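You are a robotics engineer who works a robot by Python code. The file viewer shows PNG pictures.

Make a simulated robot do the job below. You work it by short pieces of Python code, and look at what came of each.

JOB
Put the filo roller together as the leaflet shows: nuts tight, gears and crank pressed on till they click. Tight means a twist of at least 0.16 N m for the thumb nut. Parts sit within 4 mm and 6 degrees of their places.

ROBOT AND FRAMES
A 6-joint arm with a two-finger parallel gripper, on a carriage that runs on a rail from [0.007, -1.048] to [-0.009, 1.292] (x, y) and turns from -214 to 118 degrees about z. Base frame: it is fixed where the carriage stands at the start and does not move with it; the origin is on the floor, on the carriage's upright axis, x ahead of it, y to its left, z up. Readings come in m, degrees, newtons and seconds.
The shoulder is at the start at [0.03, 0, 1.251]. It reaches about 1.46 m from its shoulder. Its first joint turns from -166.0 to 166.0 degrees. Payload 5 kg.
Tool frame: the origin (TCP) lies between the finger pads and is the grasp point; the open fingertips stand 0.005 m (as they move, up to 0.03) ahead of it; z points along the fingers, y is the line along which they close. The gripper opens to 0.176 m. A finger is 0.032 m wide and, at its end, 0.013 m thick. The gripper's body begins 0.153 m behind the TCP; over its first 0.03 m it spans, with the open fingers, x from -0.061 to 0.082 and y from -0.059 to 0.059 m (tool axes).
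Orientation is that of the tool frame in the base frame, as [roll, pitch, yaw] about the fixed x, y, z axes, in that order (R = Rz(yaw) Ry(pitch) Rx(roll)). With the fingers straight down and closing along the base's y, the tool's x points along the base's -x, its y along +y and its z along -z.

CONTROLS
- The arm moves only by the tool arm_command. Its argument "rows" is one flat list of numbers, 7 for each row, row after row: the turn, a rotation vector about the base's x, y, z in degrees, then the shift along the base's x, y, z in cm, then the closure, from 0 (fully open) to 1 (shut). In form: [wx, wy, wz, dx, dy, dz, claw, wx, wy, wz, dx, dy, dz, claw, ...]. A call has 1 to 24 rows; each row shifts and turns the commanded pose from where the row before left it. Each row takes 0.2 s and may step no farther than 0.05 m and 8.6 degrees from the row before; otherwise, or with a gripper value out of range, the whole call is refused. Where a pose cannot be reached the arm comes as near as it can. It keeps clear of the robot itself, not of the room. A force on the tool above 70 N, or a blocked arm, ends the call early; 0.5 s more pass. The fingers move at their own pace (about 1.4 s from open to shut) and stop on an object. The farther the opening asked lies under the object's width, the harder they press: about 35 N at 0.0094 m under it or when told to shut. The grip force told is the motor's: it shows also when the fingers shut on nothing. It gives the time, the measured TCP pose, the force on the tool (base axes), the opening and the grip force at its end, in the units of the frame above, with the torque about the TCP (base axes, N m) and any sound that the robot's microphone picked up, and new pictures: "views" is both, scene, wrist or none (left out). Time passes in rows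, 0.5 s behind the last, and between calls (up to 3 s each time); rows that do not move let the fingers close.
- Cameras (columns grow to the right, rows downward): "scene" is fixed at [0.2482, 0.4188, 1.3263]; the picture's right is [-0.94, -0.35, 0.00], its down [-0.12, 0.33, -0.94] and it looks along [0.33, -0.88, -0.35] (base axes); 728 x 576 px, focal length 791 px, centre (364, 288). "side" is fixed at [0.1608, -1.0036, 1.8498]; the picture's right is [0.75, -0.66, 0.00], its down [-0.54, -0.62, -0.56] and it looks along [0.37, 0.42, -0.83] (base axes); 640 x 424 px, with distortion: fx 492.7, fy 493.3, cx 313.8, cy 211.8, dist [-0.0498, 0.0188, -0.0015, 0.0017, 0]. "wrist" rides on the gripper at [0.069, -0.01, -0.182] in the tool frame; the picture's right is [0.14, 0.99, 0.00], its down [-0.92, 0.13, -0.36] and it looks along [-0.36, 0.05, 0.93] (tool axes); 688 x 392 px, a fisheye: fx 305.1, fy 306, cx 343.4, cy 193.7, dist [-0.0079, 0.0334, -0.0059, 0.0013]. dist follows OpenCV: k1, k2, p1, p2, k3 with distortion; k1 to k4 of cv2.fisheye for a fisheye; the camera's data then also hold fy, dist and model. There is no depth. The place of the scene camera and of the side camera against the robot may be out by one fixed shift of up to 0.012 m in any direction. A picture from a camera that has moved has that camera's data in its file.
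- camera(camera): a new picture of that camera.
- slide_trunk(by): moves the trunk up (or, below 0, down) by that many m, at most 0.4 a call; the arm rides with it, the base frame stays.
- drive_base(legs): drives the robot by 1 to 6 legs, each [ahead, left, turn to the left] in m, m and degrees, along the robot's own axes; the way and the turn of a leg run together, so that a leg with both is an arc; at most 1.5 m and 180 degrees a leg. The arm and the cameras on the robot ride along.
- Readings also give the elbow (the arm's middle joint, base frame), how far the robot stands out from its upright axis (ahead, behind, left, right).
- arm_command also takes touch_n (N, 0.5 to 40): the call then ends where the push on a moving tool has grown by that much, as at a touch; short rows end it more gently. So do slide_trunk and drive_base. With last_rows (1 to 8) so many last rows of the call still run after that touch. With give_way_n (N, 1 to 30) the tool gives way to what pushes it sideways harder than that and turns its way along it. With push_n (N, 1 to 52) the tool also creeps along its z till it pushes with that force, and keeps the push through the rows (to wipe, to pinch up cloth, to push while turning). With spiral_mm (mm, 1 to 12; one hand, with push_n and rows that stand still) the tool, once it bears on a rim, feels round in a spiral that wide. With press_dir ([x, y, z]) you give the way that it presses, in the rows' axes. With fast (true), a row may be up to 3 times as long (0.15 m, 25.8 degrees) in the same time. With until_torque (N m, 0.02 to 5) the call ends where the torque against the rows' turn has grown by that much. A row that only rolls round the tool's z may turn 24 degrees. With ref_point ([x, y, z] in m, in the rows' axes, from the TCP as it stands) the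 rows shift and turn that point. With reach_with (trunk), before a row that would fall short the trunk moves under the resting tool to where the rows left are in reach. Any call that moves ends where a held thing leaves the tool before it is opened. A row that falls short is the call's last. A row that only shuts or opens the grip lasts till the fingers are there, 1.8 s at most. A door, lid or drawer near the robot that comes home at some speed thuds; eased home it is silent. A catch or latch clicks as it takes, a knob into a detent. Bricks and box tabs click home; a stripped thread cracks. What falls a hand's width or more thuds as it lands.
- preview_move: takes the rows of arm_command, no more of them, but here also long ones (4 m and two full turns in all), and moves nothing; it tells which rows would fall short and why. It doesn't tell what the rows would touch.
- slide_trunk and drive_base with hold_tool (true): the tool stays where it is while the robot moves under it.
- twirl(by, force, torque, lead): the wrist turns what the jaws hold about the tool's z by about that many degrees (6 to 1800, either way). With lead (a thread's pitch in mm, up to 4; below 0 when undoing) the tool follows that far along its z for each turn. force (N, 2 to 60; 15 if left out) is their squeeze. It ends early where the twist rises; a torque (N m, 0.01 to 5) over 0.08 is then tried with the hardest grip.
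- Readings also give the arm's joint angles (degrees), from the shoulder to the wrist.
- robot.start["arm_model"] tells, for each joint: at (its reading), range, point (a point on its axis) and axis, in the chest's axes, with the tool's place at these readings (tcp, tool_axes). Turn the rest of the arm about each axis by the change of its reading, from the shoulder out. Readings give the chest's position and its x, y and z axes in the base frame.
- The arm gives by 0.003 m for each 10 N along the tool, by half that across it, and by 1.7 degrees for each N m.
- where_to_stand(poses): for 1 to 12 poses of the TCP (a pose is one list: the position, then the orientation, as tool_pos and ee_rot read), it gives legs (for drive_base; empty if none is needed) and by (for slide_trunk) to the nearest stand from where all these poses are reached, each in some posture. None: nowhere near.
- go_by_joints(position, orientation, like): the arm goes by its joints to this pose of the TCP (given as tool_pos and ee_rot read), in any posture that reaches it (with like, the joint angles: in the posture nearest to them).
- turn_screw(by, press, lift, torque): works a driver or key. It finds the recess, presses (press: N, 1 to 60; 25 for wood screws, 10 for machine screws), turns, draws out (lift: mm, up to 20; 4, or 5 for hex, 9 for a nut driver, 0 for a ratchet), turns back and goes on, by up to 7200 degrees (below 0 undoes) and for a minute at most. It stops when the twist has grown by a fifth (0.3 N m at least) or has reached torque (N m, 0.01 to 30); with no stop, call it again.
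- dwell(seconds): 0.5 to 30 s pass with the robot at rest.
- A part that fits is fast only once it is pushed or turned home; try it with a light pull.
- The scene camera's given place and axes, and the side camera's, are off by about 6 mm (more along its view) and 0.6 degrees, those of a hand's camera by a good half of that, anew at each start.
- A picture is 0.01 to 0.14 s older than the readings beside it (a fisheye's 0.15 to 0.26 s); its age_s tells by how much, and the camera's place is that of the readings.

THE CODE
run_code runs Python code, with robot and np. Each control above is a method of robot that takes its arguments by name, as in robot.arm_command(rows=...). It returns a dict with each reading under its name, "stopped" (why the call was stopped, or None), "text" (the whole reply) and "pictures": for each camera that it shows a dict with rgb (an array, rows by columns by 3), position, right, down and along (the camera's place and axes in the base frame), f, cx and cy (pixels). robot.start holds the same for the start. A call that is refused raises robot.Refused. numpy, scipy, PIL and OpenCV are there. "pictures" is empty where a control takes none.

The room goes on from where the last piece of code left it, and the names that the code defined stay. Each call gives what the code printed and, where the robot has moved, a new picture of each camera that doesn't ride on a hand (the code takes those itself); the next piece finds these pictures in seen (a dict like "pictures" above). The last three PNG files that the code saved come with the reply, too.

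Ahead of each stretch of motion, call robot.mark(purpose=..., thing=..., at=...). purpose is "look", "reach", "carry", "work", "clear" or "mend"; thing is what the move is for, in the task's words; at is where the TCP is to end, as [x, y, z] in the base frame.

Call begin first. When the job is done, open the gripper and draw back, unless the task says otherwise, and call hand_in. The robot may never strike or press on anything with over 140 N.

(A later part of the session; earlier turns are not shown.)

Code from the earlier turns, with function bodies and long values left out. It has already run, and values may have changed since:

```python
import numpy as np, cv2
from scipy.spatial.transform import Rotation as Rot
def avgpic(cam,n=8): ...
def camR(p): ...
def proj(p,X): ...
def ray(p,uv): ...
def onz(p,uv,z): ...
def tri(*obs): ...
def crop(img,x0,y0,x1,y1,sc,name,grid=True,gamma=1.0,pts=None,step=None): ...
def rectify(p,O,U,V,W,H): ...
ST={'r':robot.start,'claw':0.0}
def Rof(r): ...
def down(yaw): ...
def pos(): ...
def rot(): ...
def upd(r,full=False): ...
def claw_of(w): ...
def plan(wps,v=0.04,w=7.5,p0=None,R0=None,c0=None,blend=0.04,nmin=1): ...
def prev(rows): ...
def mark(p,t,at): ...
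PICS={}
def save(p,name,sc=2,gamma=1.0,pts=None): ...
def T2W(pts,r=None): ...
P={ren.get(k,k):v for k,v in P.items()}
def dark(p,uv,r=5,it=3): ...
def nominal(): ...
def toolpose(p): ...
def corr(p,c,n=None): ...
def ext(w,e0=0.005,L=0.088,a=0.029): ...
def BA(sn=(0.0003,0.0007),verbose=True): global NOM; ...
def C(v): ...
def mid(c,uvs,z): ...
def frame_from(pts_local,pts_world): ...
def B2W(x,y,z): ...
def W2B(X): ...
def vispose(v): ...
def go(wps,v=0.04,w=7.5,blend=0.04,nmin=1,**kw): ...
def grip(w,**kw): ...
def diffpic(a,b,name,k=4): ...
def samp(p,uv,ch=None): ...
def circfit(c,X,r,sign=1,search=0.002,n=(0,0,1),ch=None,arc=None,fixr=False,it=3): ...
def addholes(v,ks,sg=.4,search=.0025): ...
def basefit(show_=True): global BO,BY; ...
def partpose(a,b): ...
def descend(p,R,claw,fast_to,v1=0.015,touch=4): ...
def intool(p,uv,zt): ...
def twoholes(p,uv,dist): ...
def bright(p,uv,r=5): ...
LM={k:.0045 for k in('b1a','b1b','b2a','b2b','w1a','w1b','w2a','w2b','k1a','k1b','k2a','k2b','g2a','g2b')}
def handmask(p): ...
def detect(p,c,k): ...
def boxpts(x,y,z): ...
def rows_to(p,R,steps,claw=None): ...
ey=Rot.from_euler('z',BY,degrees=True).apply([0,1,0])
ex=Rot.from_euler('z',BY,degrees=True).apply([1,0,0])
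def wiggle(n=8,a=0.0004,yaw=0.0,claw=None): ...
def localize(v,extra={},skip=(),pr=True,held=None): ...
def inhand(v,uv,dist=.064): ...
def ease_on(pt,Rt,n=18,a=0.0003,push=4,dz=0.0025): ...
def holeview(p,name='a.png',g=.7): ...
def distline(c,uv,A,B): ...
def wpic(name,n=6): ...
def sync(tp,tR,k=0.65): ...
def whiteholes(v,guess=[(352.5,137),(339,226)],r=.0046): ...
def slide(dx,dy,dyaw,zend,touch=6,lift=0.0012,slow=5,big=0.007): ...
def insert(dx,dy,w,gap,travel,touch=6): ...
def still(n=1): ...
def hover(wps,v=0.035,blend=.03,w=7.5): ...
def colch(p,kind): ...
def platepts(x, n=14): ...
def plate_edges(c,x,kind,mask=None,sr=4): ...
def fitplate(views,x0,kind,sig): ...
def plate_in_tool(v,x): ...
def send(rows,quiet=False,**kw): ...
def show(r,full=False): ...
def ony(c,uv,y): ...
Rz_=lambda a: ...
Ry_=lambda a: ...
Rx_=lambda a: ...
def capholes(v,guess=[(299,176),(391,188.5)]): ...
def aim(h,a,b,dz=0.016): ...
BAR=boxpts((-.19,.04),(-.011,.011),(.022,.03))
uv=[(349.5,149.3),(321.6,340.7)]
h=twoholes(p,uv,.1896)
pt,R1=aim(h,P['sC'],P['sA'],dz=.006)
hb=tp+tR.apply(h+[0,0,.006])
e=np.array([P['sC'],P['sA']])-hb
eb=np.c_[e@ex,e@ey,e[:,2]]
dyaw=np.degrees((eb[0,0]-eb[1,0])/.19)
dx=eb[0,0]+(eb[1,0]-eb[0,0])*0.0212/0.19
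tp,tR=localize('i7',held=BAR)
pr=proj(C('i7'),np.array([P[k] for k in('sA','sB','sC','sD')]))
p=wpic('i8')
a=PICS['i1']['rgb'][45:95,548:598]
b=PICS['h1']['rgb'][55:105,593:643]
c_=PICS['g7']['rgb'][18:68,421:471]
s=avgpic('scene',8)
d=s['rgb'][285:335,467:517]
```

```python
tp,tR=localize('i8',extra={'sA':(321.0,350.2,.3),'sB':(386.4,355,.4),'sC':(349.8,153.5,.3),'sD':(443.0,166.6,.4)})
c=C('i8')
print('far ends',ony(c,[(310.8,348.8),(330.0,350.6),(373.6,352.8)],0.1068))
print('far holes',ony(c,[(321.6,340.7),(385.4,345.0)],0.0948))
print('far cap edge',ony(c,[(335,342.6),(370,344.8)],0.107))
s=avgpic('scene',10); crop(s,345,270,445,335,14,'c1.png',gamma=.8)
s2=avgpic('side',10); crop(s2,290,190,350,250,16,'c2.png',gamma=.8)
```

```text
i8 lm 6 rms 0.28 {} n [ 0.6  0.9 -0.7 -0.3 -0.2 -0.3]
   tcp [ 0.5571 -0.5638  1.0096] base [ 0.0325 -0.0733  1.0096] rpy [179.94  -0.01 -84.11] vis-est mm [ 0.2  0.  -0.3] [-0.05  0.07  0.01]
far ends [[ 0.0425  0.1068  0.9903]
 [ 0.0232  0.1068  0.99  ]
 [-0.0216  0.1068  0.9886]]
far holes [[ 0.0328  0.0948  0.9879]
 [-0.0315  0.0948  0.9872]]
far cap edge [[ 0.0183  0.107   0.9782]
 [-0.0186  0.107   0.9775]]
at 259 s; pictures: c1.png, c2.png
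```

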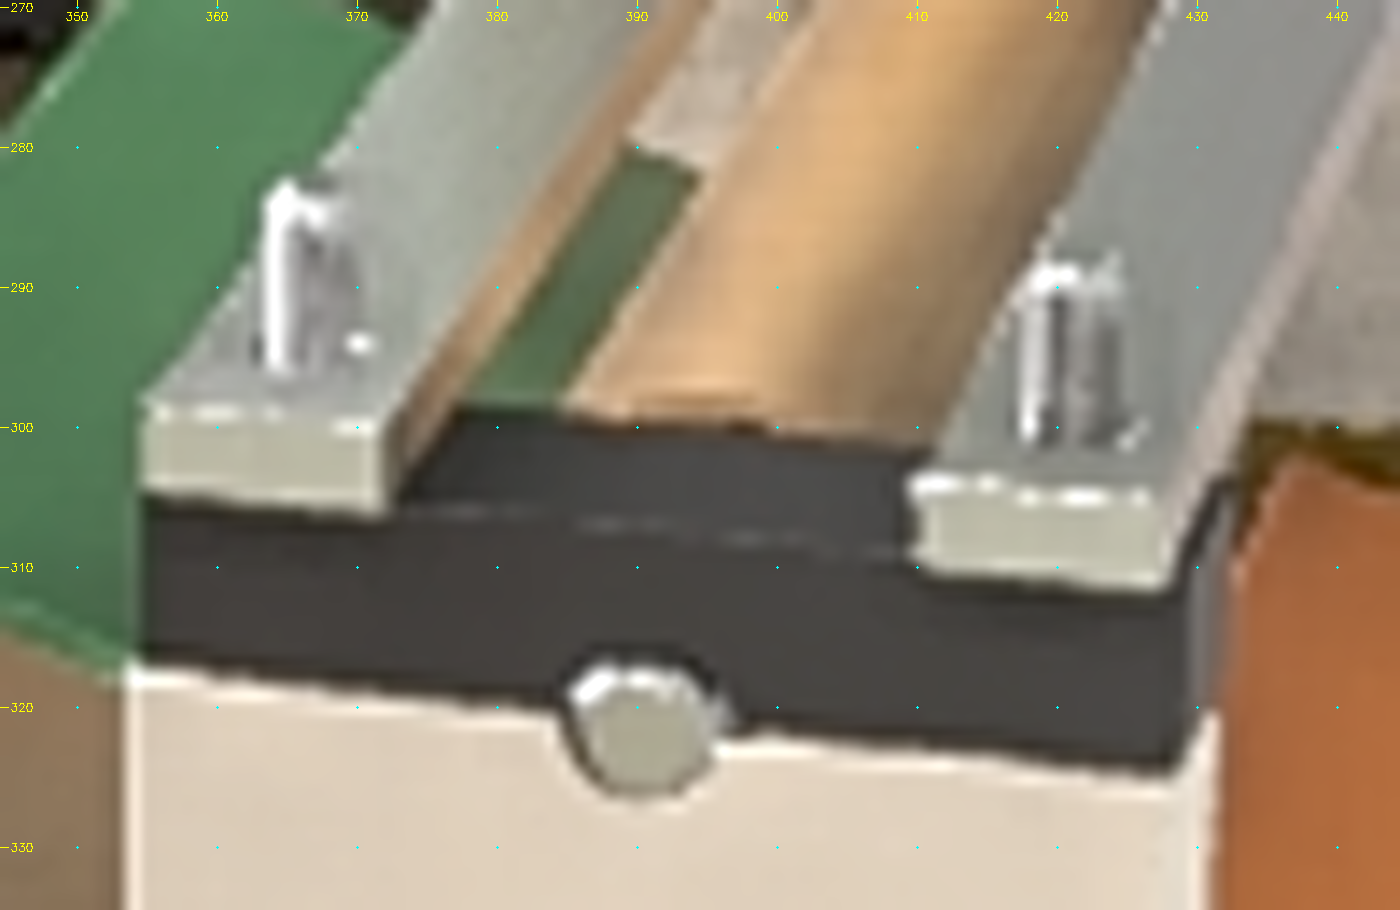

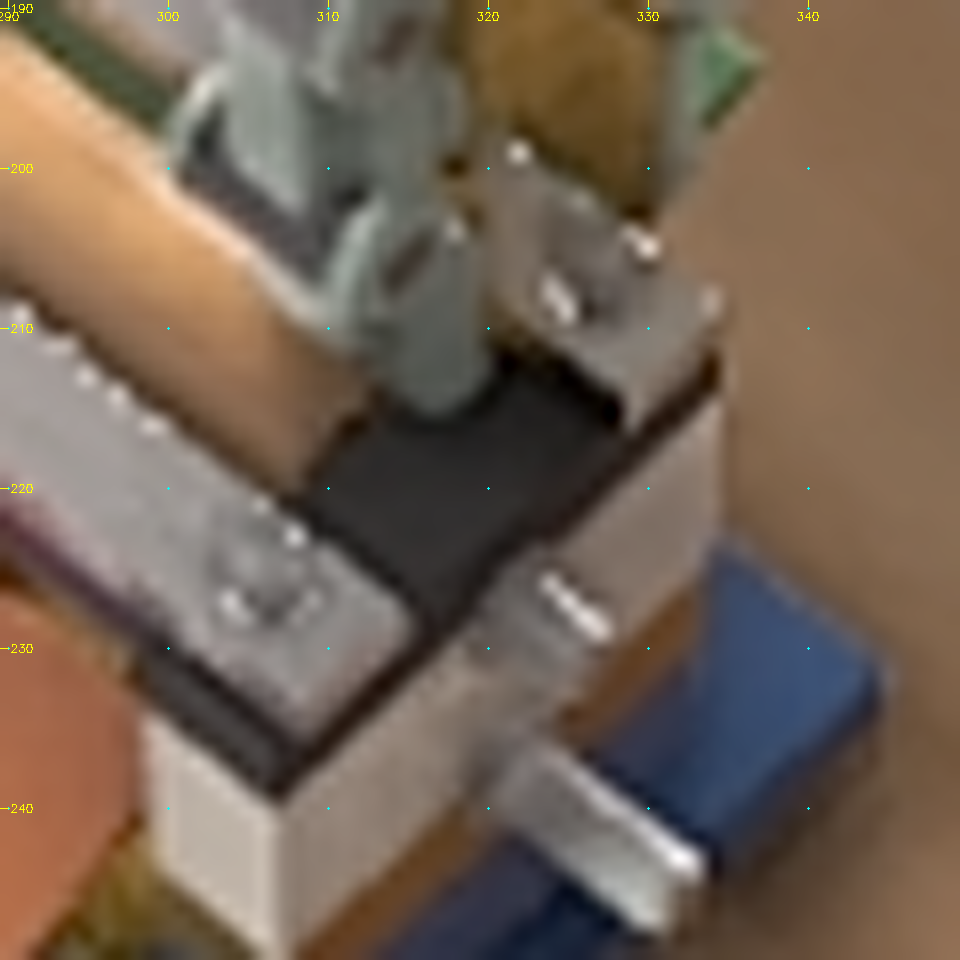

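```python
sync(tp,tR)
g=P['nutA']
mark('reach','thumb nut',[g[0],g[1],0.884])
p0=ST['p']
r=hover([(np.array([p0[0],p0[1],1.046]),None,None),(np.array([0.50,-0.66,1.04]),None,claw_of(.042)),(np.array([g[0],g[1],0.975]),down(290),None),(np.array([g[0],g[1],0.903]),None,None)],v=0.036,blend=.025)
p=wpic('n1'); tp,tR=localize('n1'); save(p,'n1.png',gamma=.7,pts=proj(C('n1'),np.array([P[k] for k in LM])))
X,rr,e=circfit(C('n1'),P['nutA'],0.0135); print(X,rr,e)
```

```text
t=261.2 p=[0.4511, -0.7209, 0.902] rpy=[-179.7, 0.0, -69.6] F=[0.6, 0.1, -0.4] T=[0.02, 0.01, 0.01] w=0.0416 grip=0.1 j=[21.7, 17.5, 0.0, 141.7, 0.3, 20.8, -132.0] 
n1 lm 5 rms 0.28 {} n [-0.8  0.2  0.9  0.3  0.6 -0.6]
   tcp [ 0.4518 -0.7215  0.9031] base [-0.089  -0.2188  0.9031] rpy [-179.83    0.03  -69.64] vis-est mm [-1.1 -1.1  0.1] [ 0.09 -0.15  0.36]
[ 0.453  -0.7213  0.8644] 0.013627123304890808 0.1526524604997474
at 261 s; pictures: scene, side, n1.png
```

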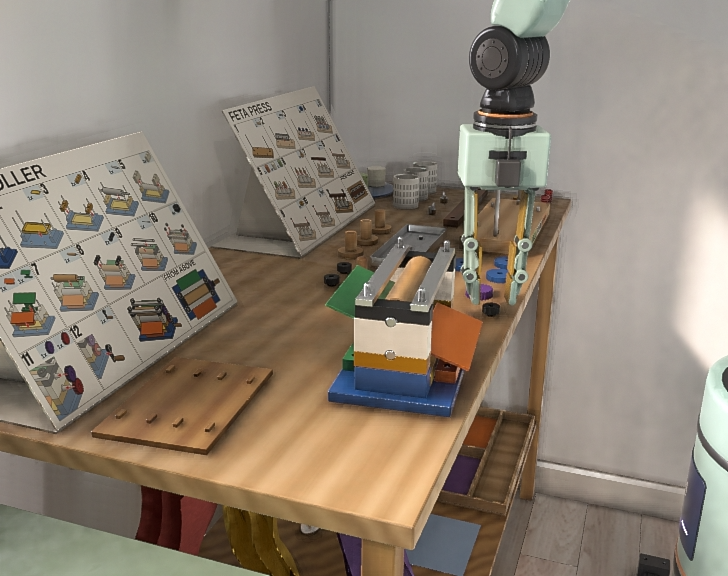

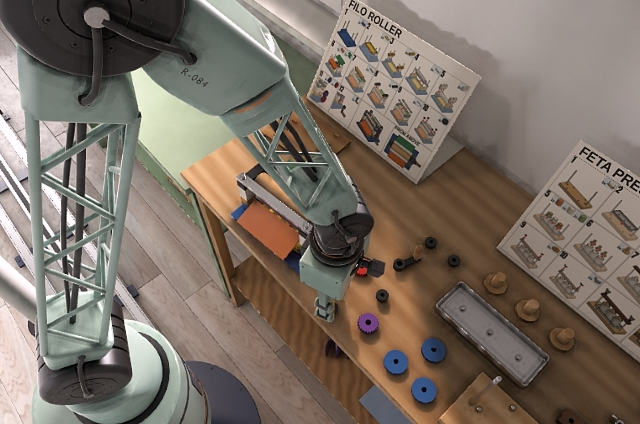

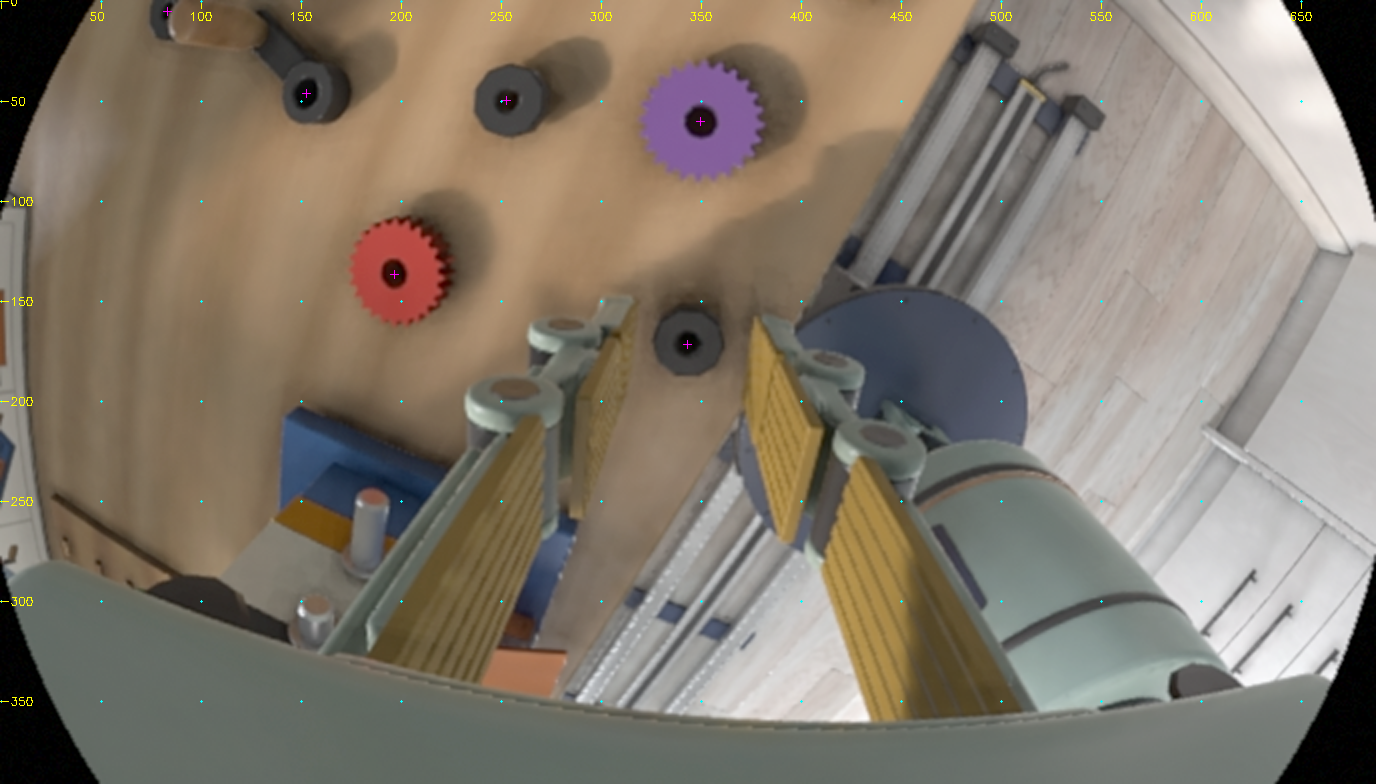

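```python
crop(PICS['n1'],320,145,368,195,16,'c2.png',gamma=.5,pts=proj(C('n1'),P['nutA']))
sync(tp,tR)
r=send(rows_to([g[0],g[1],0.8835],down(290),[.005,.007,.005,.003]))
r=grip(0.012)
p=wpic('n2'); tp,tR=localize('n2',skip=('nutA',)); crop(p,310,145,385,210,14,'c1.png',gamma=.5)
```

```text
t=262.5 p=[0.4532, -0.7196, 0.883] rpy=[179.7, -0.1, -70.2] F=[-0.1, -0.2, 0.2] T=[-0.03, -0.05, 0.0] w=0.0416 grip=0.1 j=[21.2, 19.6, 0.0, 142.1, -0.8, 18.4, -129.9] 
t=263.2 p=[0.4533, -0.7197, 0.8829] rpy=[179.7, -0.1, -70.2] F=[0.7, 1.2, 0.4] T=[-0.01, -0.02, 0.04] w=0.0273 grip=34.7 j=[21.1, 19.6, 0.0, 142.2, -0.8, 18.4, -129.9] 
   > mean force: [-0.03, -0.47, -0.31]
n2 lm 4 rms 0.21 {} n [ 0.1 -1.1 -0.  -0.5  0.  -0.5]
   tcp [ 0.4539 -0.7198  0.8834] base [-0.0868 -0.2173  0.8834] rpy [179.67  -0.02 -70.16] vis-est mm [ 1.   0.5 -0.1] [-0.14  0.31 -0.16]
at 263 s; pictures: scene, side, c2.png, c1.png
```

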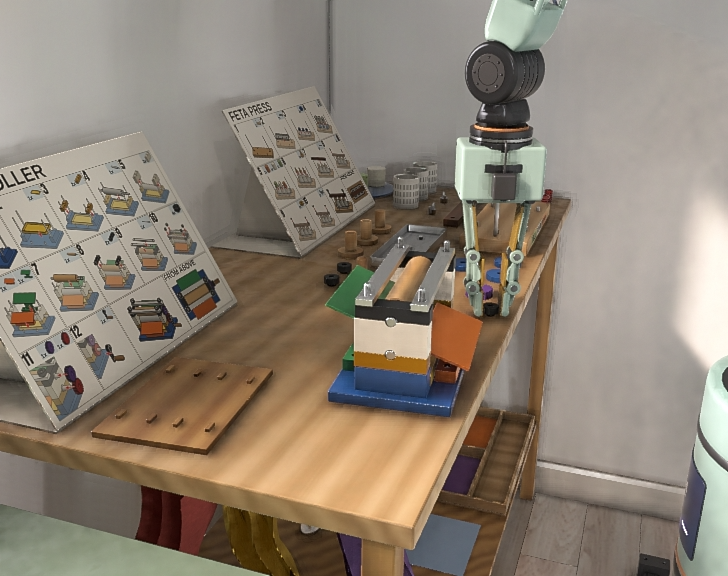

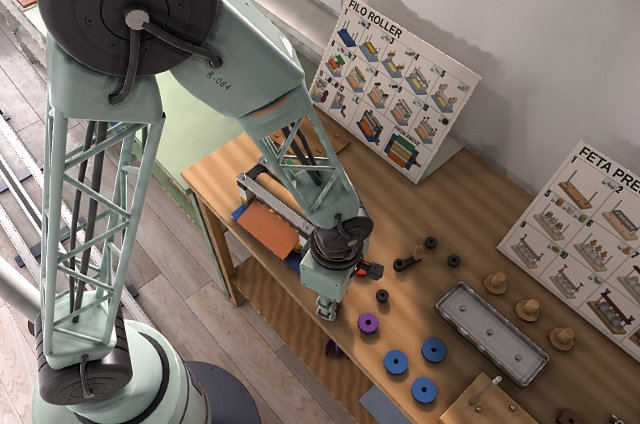

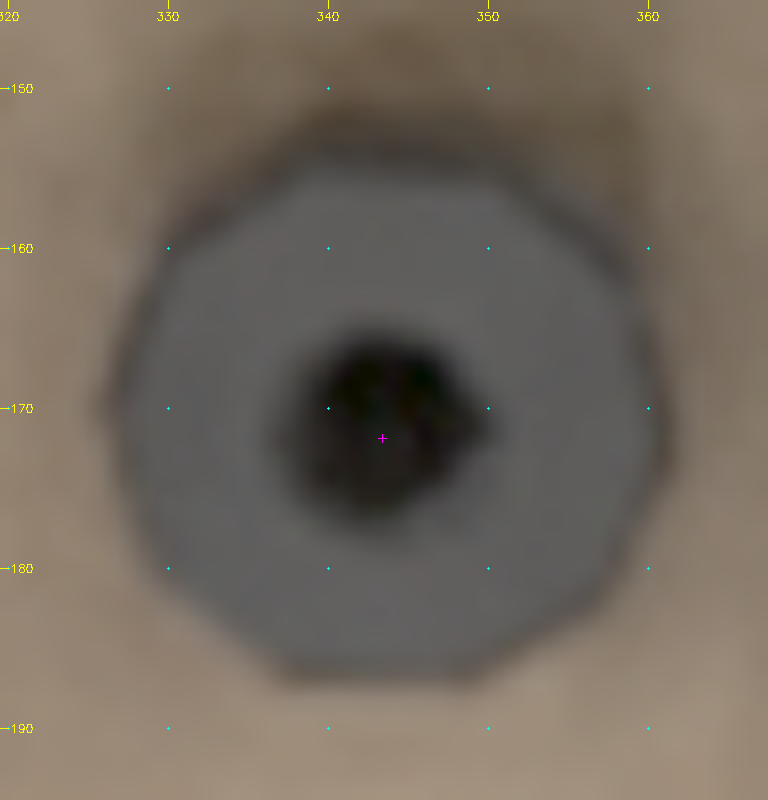

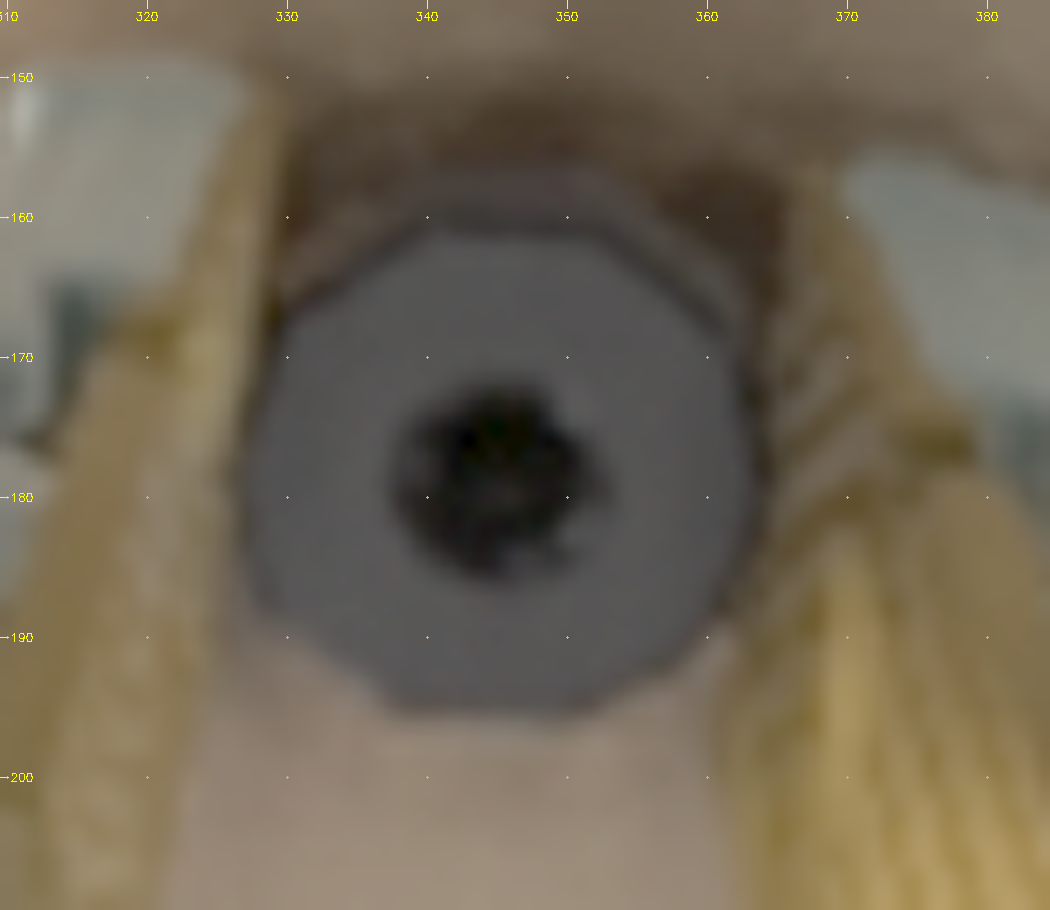

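```python
LM.pop('nutA')
hn=intool(PICS['n2'],[(345.2,178.7)],tp[2]-0.8644); print(hn)
c=C('i8'); 
for k,uv_ in(('eD1',(427.8,139.6)),('eD2',(453.8,143.8)),('eC1',(338.0,126.8)),('eC2',(366.8,130.2))): P[k]=onz(c,uv_,0.987); print(k,W2B(P[k]))
sync(tp,tR)
NUT=boxpts((-.015,.015),(-.015,.015),(.017,.036))
S=P['sD']; R1=down(300); pt=S-R1.apply(hn+[0,0,.016])
mark('carry','thumb nut',pt)
p0=ST['p']
r=hover([(np.array([p0[0],p0[1]+.005,0.97]),None,None),(np.array([0.478,-0.655,1.05]),None,None),(pt+[0,0,.005],R1,None)],v=0.036,blend=.04)
p=wpic('n3'); tp,tR=localize('n3',held=NUT); ks=('sC','sD','eD1','eD2','eC1','eC2'); pr=proj(C('n3'),np.array([P[k] for k in ks])); print(pr)
crop(p,235,105,395,205,8,'c1.png',gamma=.7,pts=pr)
```

```text
[ 0.0008 -0.0002  0.019 ]
eD1 [-0.0206 -0.1094  0.987 ]
eD2 [-0.0406 -0.1098  0.987 ]
eC1 [ 0.0423 -0.1088  0.987 ]
eC2 [ 0.0227 -0.1092  0.987 ]
t=265.7 p=[0.4944, -0.5911, 1.0398] rpy=[-179.9, 0.3, -59.9] F=[0.1, 0.2, -0.5] T=[-0.03, -0.05, 0.01] w=0.0273 grip=34.9 j=[4.6, 6.2, 0.0, 131.9, 0.4, 42.1, -124.6] 
n3 lm 2 rms 0.09 {} n [ 0.1 -0.3 -0.2 -0.1 -0.2 -0.2]
   tcp [ 0.4951 -0.5914  1.0399] base [-0.0321 -0.0941  1.0399] rpy [179.97   0.24 -59.77] vis-est mm [-0.3 -0.  -0.5] [0.2  0.15 0.23]
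[[271.5914 126.2987]
 [344.7466 169.4752]
 [343.083  142.4021]
 [364.6415 155.1519]
 [273.5937 102.0736]
 [295.2899 114.1355]]
at 266 s; pictures: scene, side, c1.png
```

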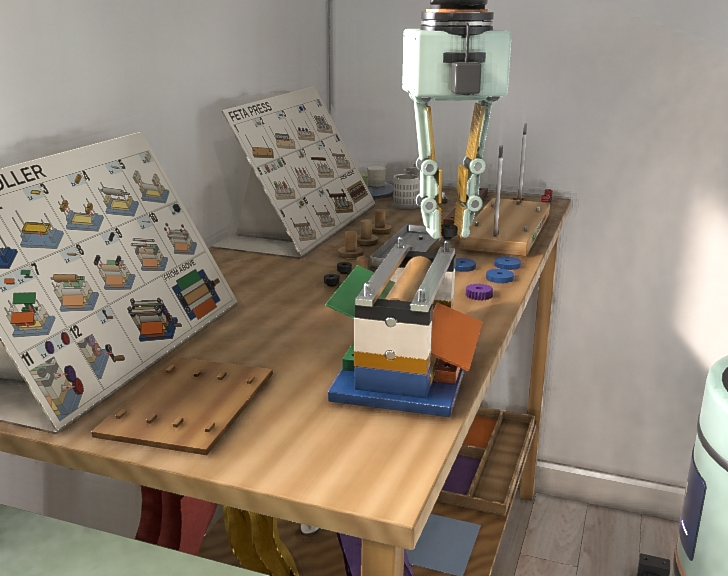

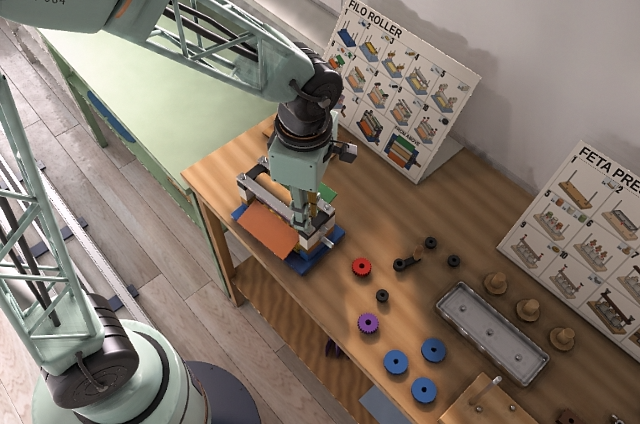

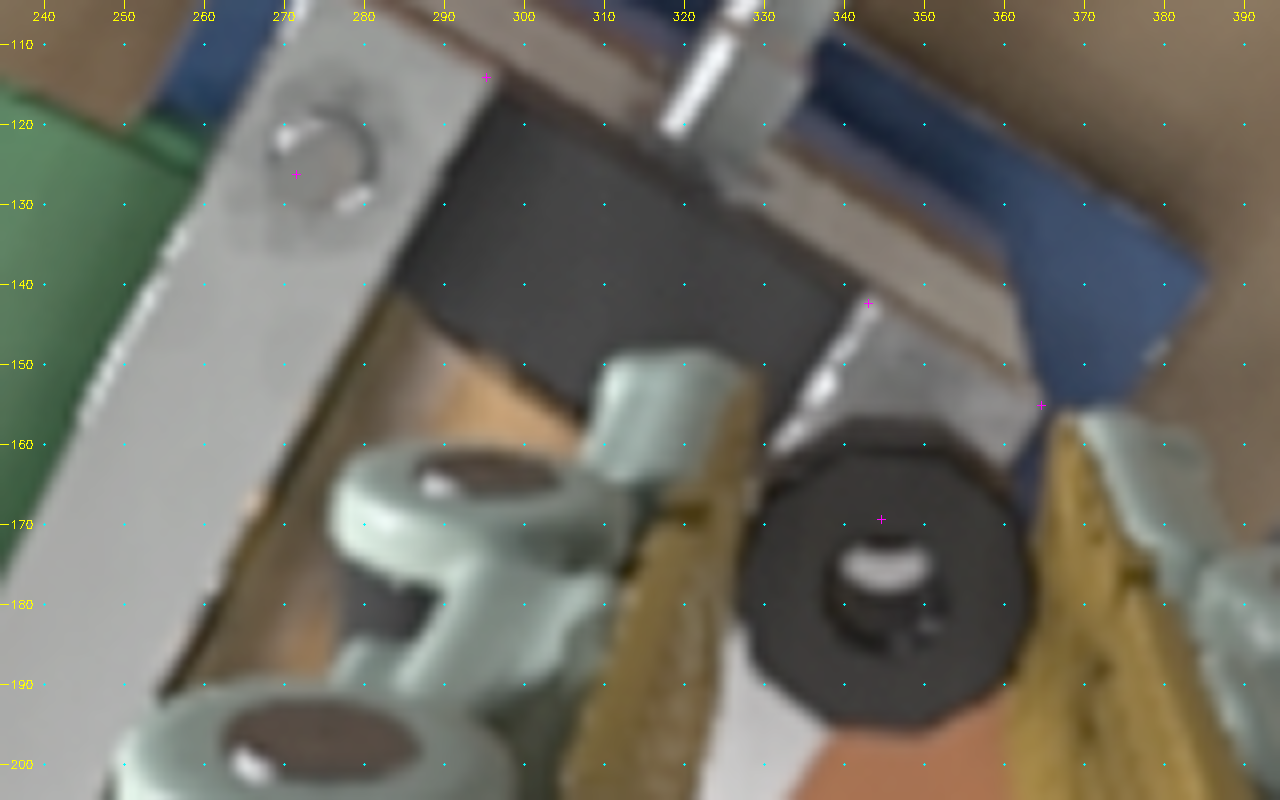

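```python
tp,tR=localize('n3',extra={'sC':(273.5,126.6,.4),'eC2':(297.0,114.4,.5),'eD1':(343.4,141.5,.4),'eD2':(365.2,154.8,.4),'sD':(345.3,169.4,.3)},held=NUT)
hn=intool(PICS['n3'],[(345.2,178.9)],0.019)
e=S-(tp+tR.apply(hn+[0,0,.016])); print(e*1000)
cl=ST['claw']
r=send([[0,0,0,100*e[0],100*e[1],0,cl]]+[[0,0,0,0,0,-s,cl] for s in(.2,.15,.1,.1,.1,.1,.1,.1,.1,.1,.1,.1)],touch_n=3.5)
p=wpic('n4'); tp,tR=localize('n4',held=NUT); pr=proj(C('n4'),np.array([P[k] for k in ks])); print(pr)
crop(p,235,105,395,205,8,'c1.png',gamma=.7,pts=pr)
s=avgpic('scene',8); crop(s,425,205,485,275,12,'c2.png',gamma=.7)
```

```text
n3 lm 7 rms 0.45 {'sC': [-0.9, -0.3], 'eC2': [-0.9, -0.2]} n [ 0.7 -0.2  0.8  0.4  0.5 -1.3]
   tcp [ 0.4956 -0.5913  1.041 ] base [-0.0316 -0.094   1.041 ] rpy [179.95   0.29 -59.83] vis-est mm [0.2 0.2 0.6] [0.23 0.19 0.17]
[ 0.0126 -0.4053 -5.651 ]
t=269.3 p=[0.4937, -0.5913, 1.0256] rpy=[-179.9, 0.2, -59.9] F=[-0.6, -0.4, 0.4] T=[0.0, -0.01, -0.04] w=0.0268 grip=34.8 j=[4.6, 7.2, 0.0, 132.9, 0.3, 40.0, -124.6] STOP
   > stopped in row 13: the force on the tool changed by as much as was asked; the commanded pose now lies on the row's line, as far along as the tool got
n4 lm 2 rms 0.14 {} n [-1.  -1.   0.2 -0.8  0.8 -0.7]
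   tcp [ 0.4948 -0.5915  1.0256] base [-0.0324 -0.0942  1.0256] rpy [179.94   0.3  -59.83] vis-est mm [ 1.1 -0.2 -0. ] [0.01 0.19 0.07]
[[266.5538 129.6026]
 [344.4311 175.2911]
 [342.6443 146.3433]
 [365.5134 159.7932]
 [268.816  103.699 ]
 [291.8386 116.4425]]
at 269 s; pictures: scene, side, c1.png, c2.png
```

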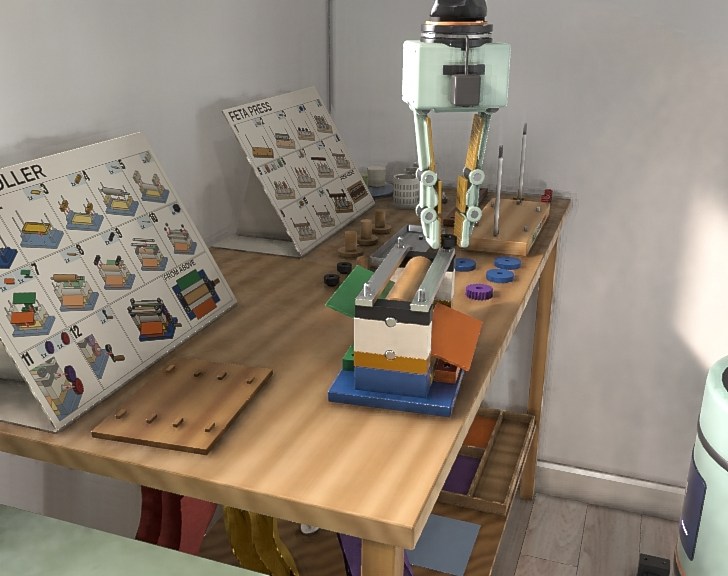

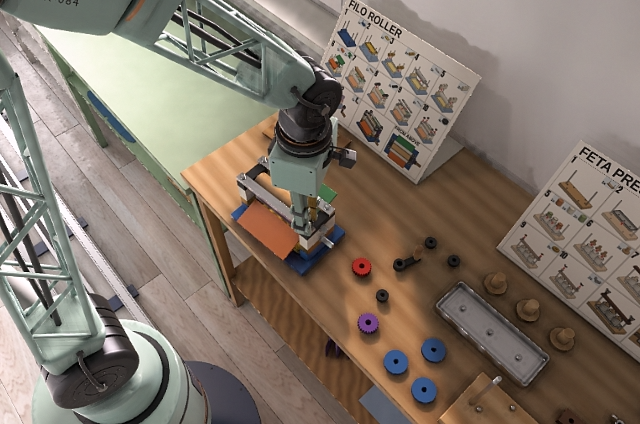

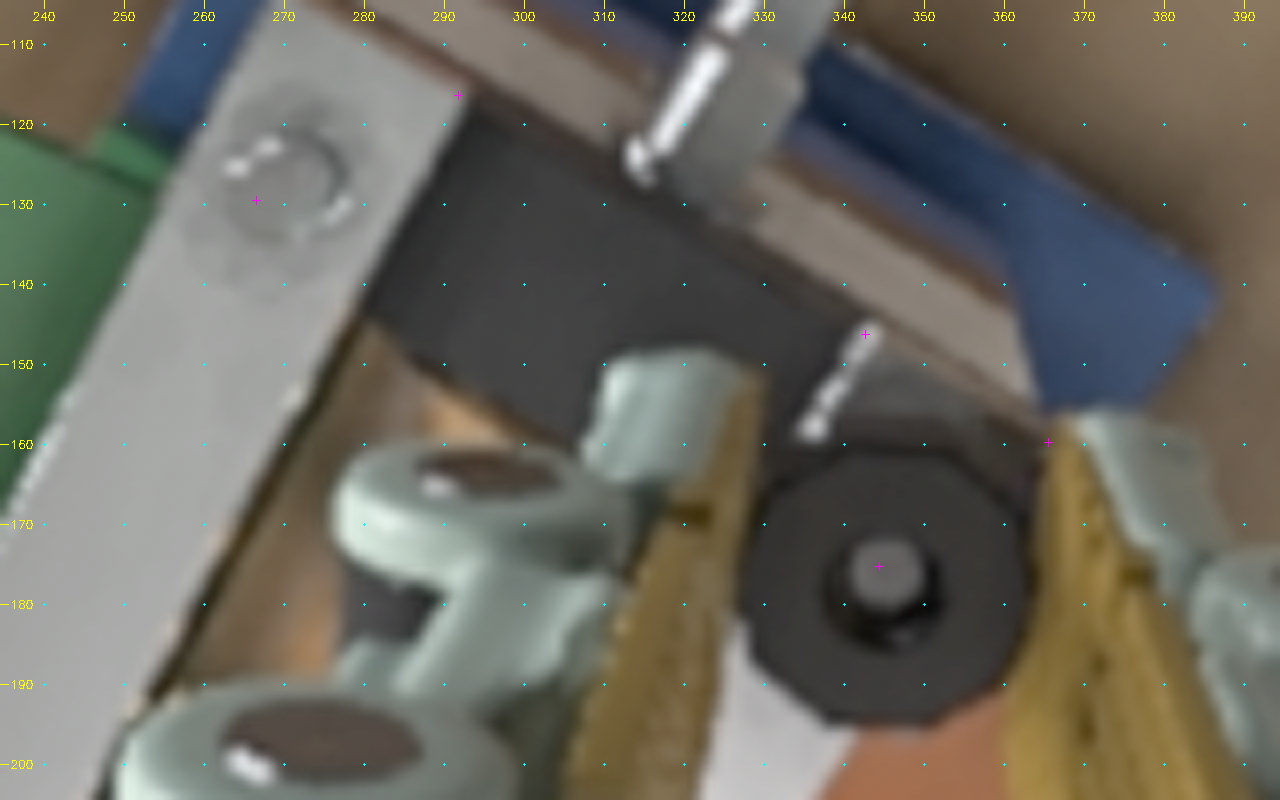

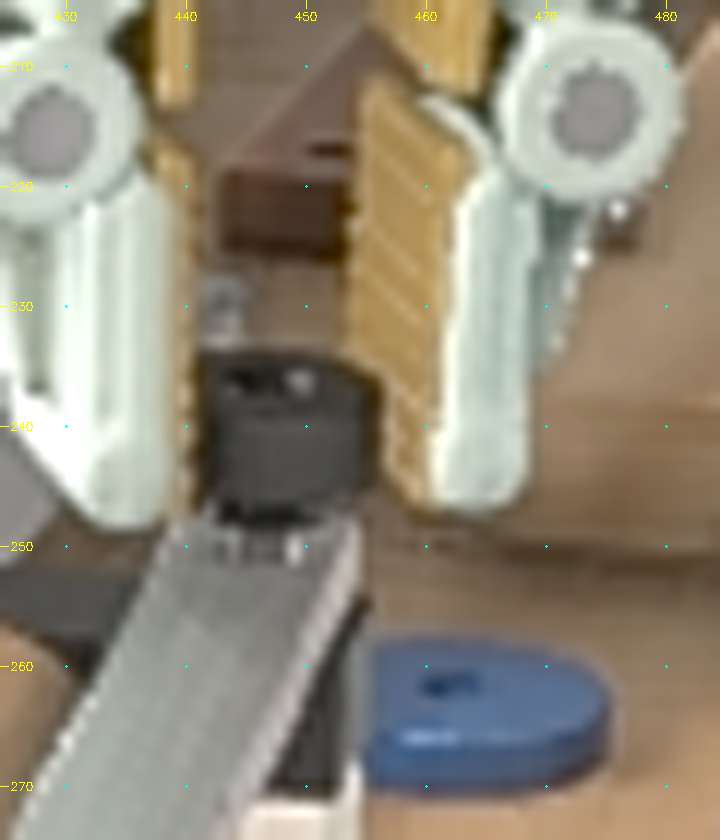

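```python
mark('work','thumb nut',[S[0],S[1],1.021])
r=robot.twirl(by=1440,force=15,torque=0.25,lead=1.25); upd(r,True)
ST['p']=pos(); ST['R']=rot(); ST['claw']=claw_of(r['width'])
p=wpic('n5'); tp,tR=localize('n5',held=NUT); save(p,'c1.png',gamma=.7)
s=avgpic('scene',8); crop(s,415,205,485,275,12,'c2.png',gamma=.7)
```

```text
time: 333.7
tool_pos: [0.4951, -0.592, 1.0227]
ee_rot: [179.3, 0.8, -172.2]
contact_force: [-0.1, -0.3, 0.3]
mean force: [0.05, 0.22, -0.16]
torque: [0.02, 0.0, -0.07]
width: 0.0404
grip_force: 0.0
joint angles: [5.0, 7.2, 0.0, 133.6, 1.1, 38.5, -13.4]
elbow: [0.1576, -0.5688, 1.6918]
trunk travel left (down, up): [-0.019, 0.331]
robot x, y, heading: [0.0026, -0.5595, 0.1]
stands out: [0.551, 0.247, 2.08, 0.72]
chest position: [0.0043, -0.5594, 1.0522]
chest axes: [[1.0, 0.0061, 0.0], [-0.0061, 1.0, 0.0], [0.0, 0.0, 1.0]]
fingers rolled: 1071.0
strokes: 8
stopped: the twist at the wrist rose to the torque asked for
n5 lm 6 rms 0.1 {} n [ 0.5 -0.9  1.2 -2.  -0.5 -0.2]
   tcp [ 0.4957 -0.5922  1.0235] base [-0.0316 -0.0949  1.0235] rpy [ 179.53    0.82 -172.23] vis-est mm [ 0.6 -0.2  0.8] [-0.23 -0.05 -0.03]
at 334 s; pictures: scene, side, c1.png, c2.png
```

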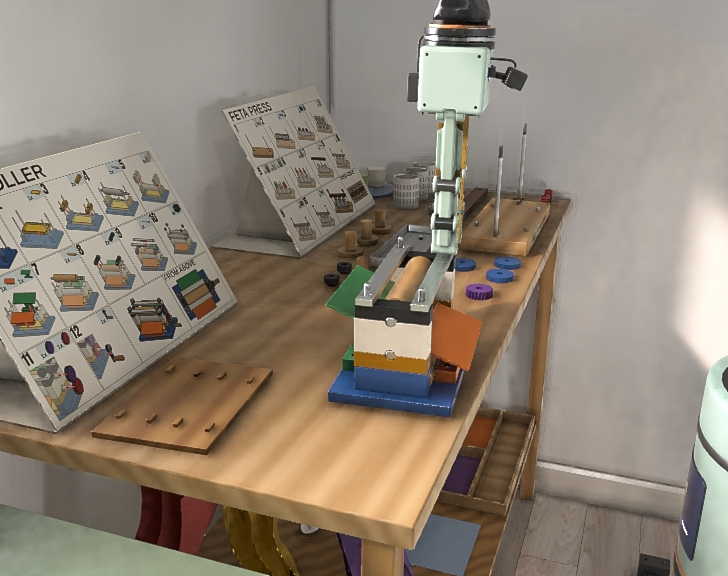

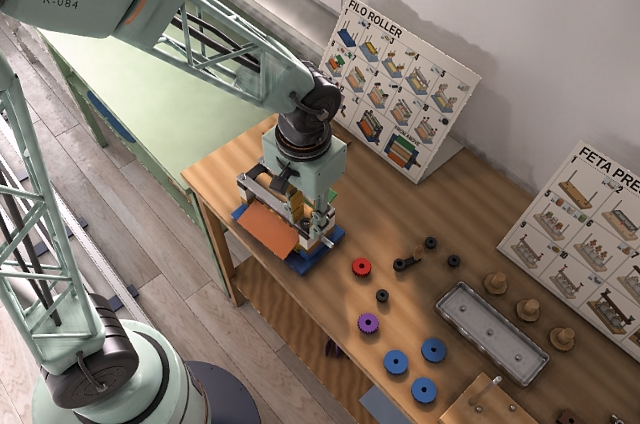

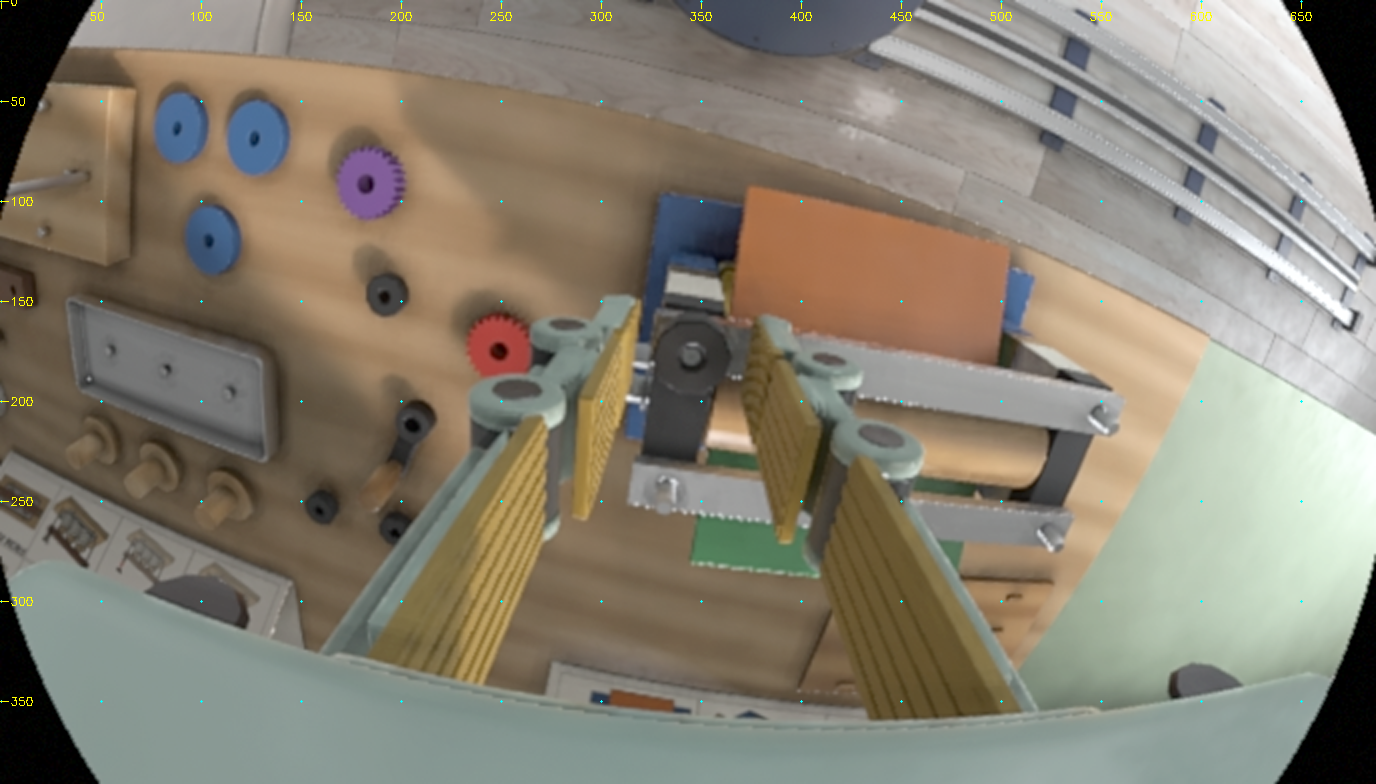

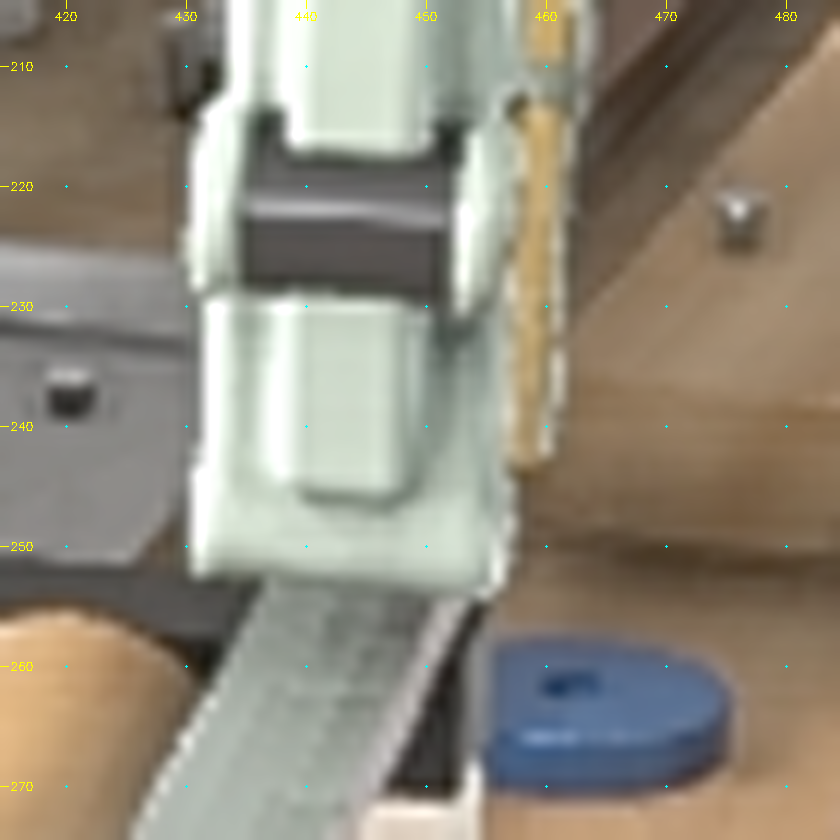

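```python
c=C('n5')
print('tray corners',onz(c,[(134,229),(136,178)],0.865),'handle',onz(c,(186,250),0.905))
crop(PICS['n5'],520,180,580,285,10,'c2.png',gamma=.7,pts=proj(c,np.array([P['sA'],P['sB']])))
sync(tp,tR)
def tonut(k,yaw,via,name):
    global g,tp,tR
    g=P[k]; p0=ST['p']
    mark('clear','thumb nut',[p0[0],p0[1],1.05])
    mark('reach','thumb nut',[g[0],g[1],0.884])
    wps=[(np.array([p0[0],p0[1],1.056]),None,None)]+[(np.array(v),None,None) for v in via]+[(np.array([g[0],g[1],0.975]),down(yaw),None),(np.array([g[0],g[1],0.903]),None,None)]
    if via:
        R0=ST['R']; dv=(down(yaw)*R0.inv()).as_rotvec(); wps[1]=(wps[1][0],Rot.from_rotvec(dv*.6)*R0,None)
    r=hover(wps,v=0.036,blend=.025,w=8)
    p=wpic(name); tp,tR=localize(name); save(p,'n1.png',gamma=.7,pts=proj(C(name),np.array([P[k] for k in LM])))
    print('nut at',onz(C(name),dark(p,proj(C(name),g)[0],r=9),.8644),g)
tonut('nutB',200,[(0.53,-0.69,1.04)],'o1')
```

```text
tray corners [[ 0.7033 -0.8651  0.865 ]
 [ 0.6167 -0.8577  0.865 ]] handle [ 0.6759 -0.7529  0.905 ]
t=336.5 p=[0.5539, -0.7716, 0.9019] rpy=[-180.0, 0.1, -160.1] F=[0.5, 0.3, 0.3] T=[0.01, 0.04, 0.0] w=0.0404 grip=0.0 j=[22.7, 23.6, 0.0, 128.5, 0.1, 27.8, -42.4] 
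o1 lm 4 rms 0.45 {} n [ 0.1  0.1  0.7 -0.9  0.2 -0.8]
   tcp [ 0.5543 -0.772   0.9028] base [ 0.0075 -0.28    0.9028] rpy [-179.93    0.12 -160.1 ] vis-est mm [-0.2 -0.5 -0.2] [-0.02 -0.14 -0.1 ]
nut at [ 0.5545 -0.7713  0.8644] [ 0.5545 -0.7715  0.8644]
at 336 s; pictures: scene, side, c2.png, n1.png
```

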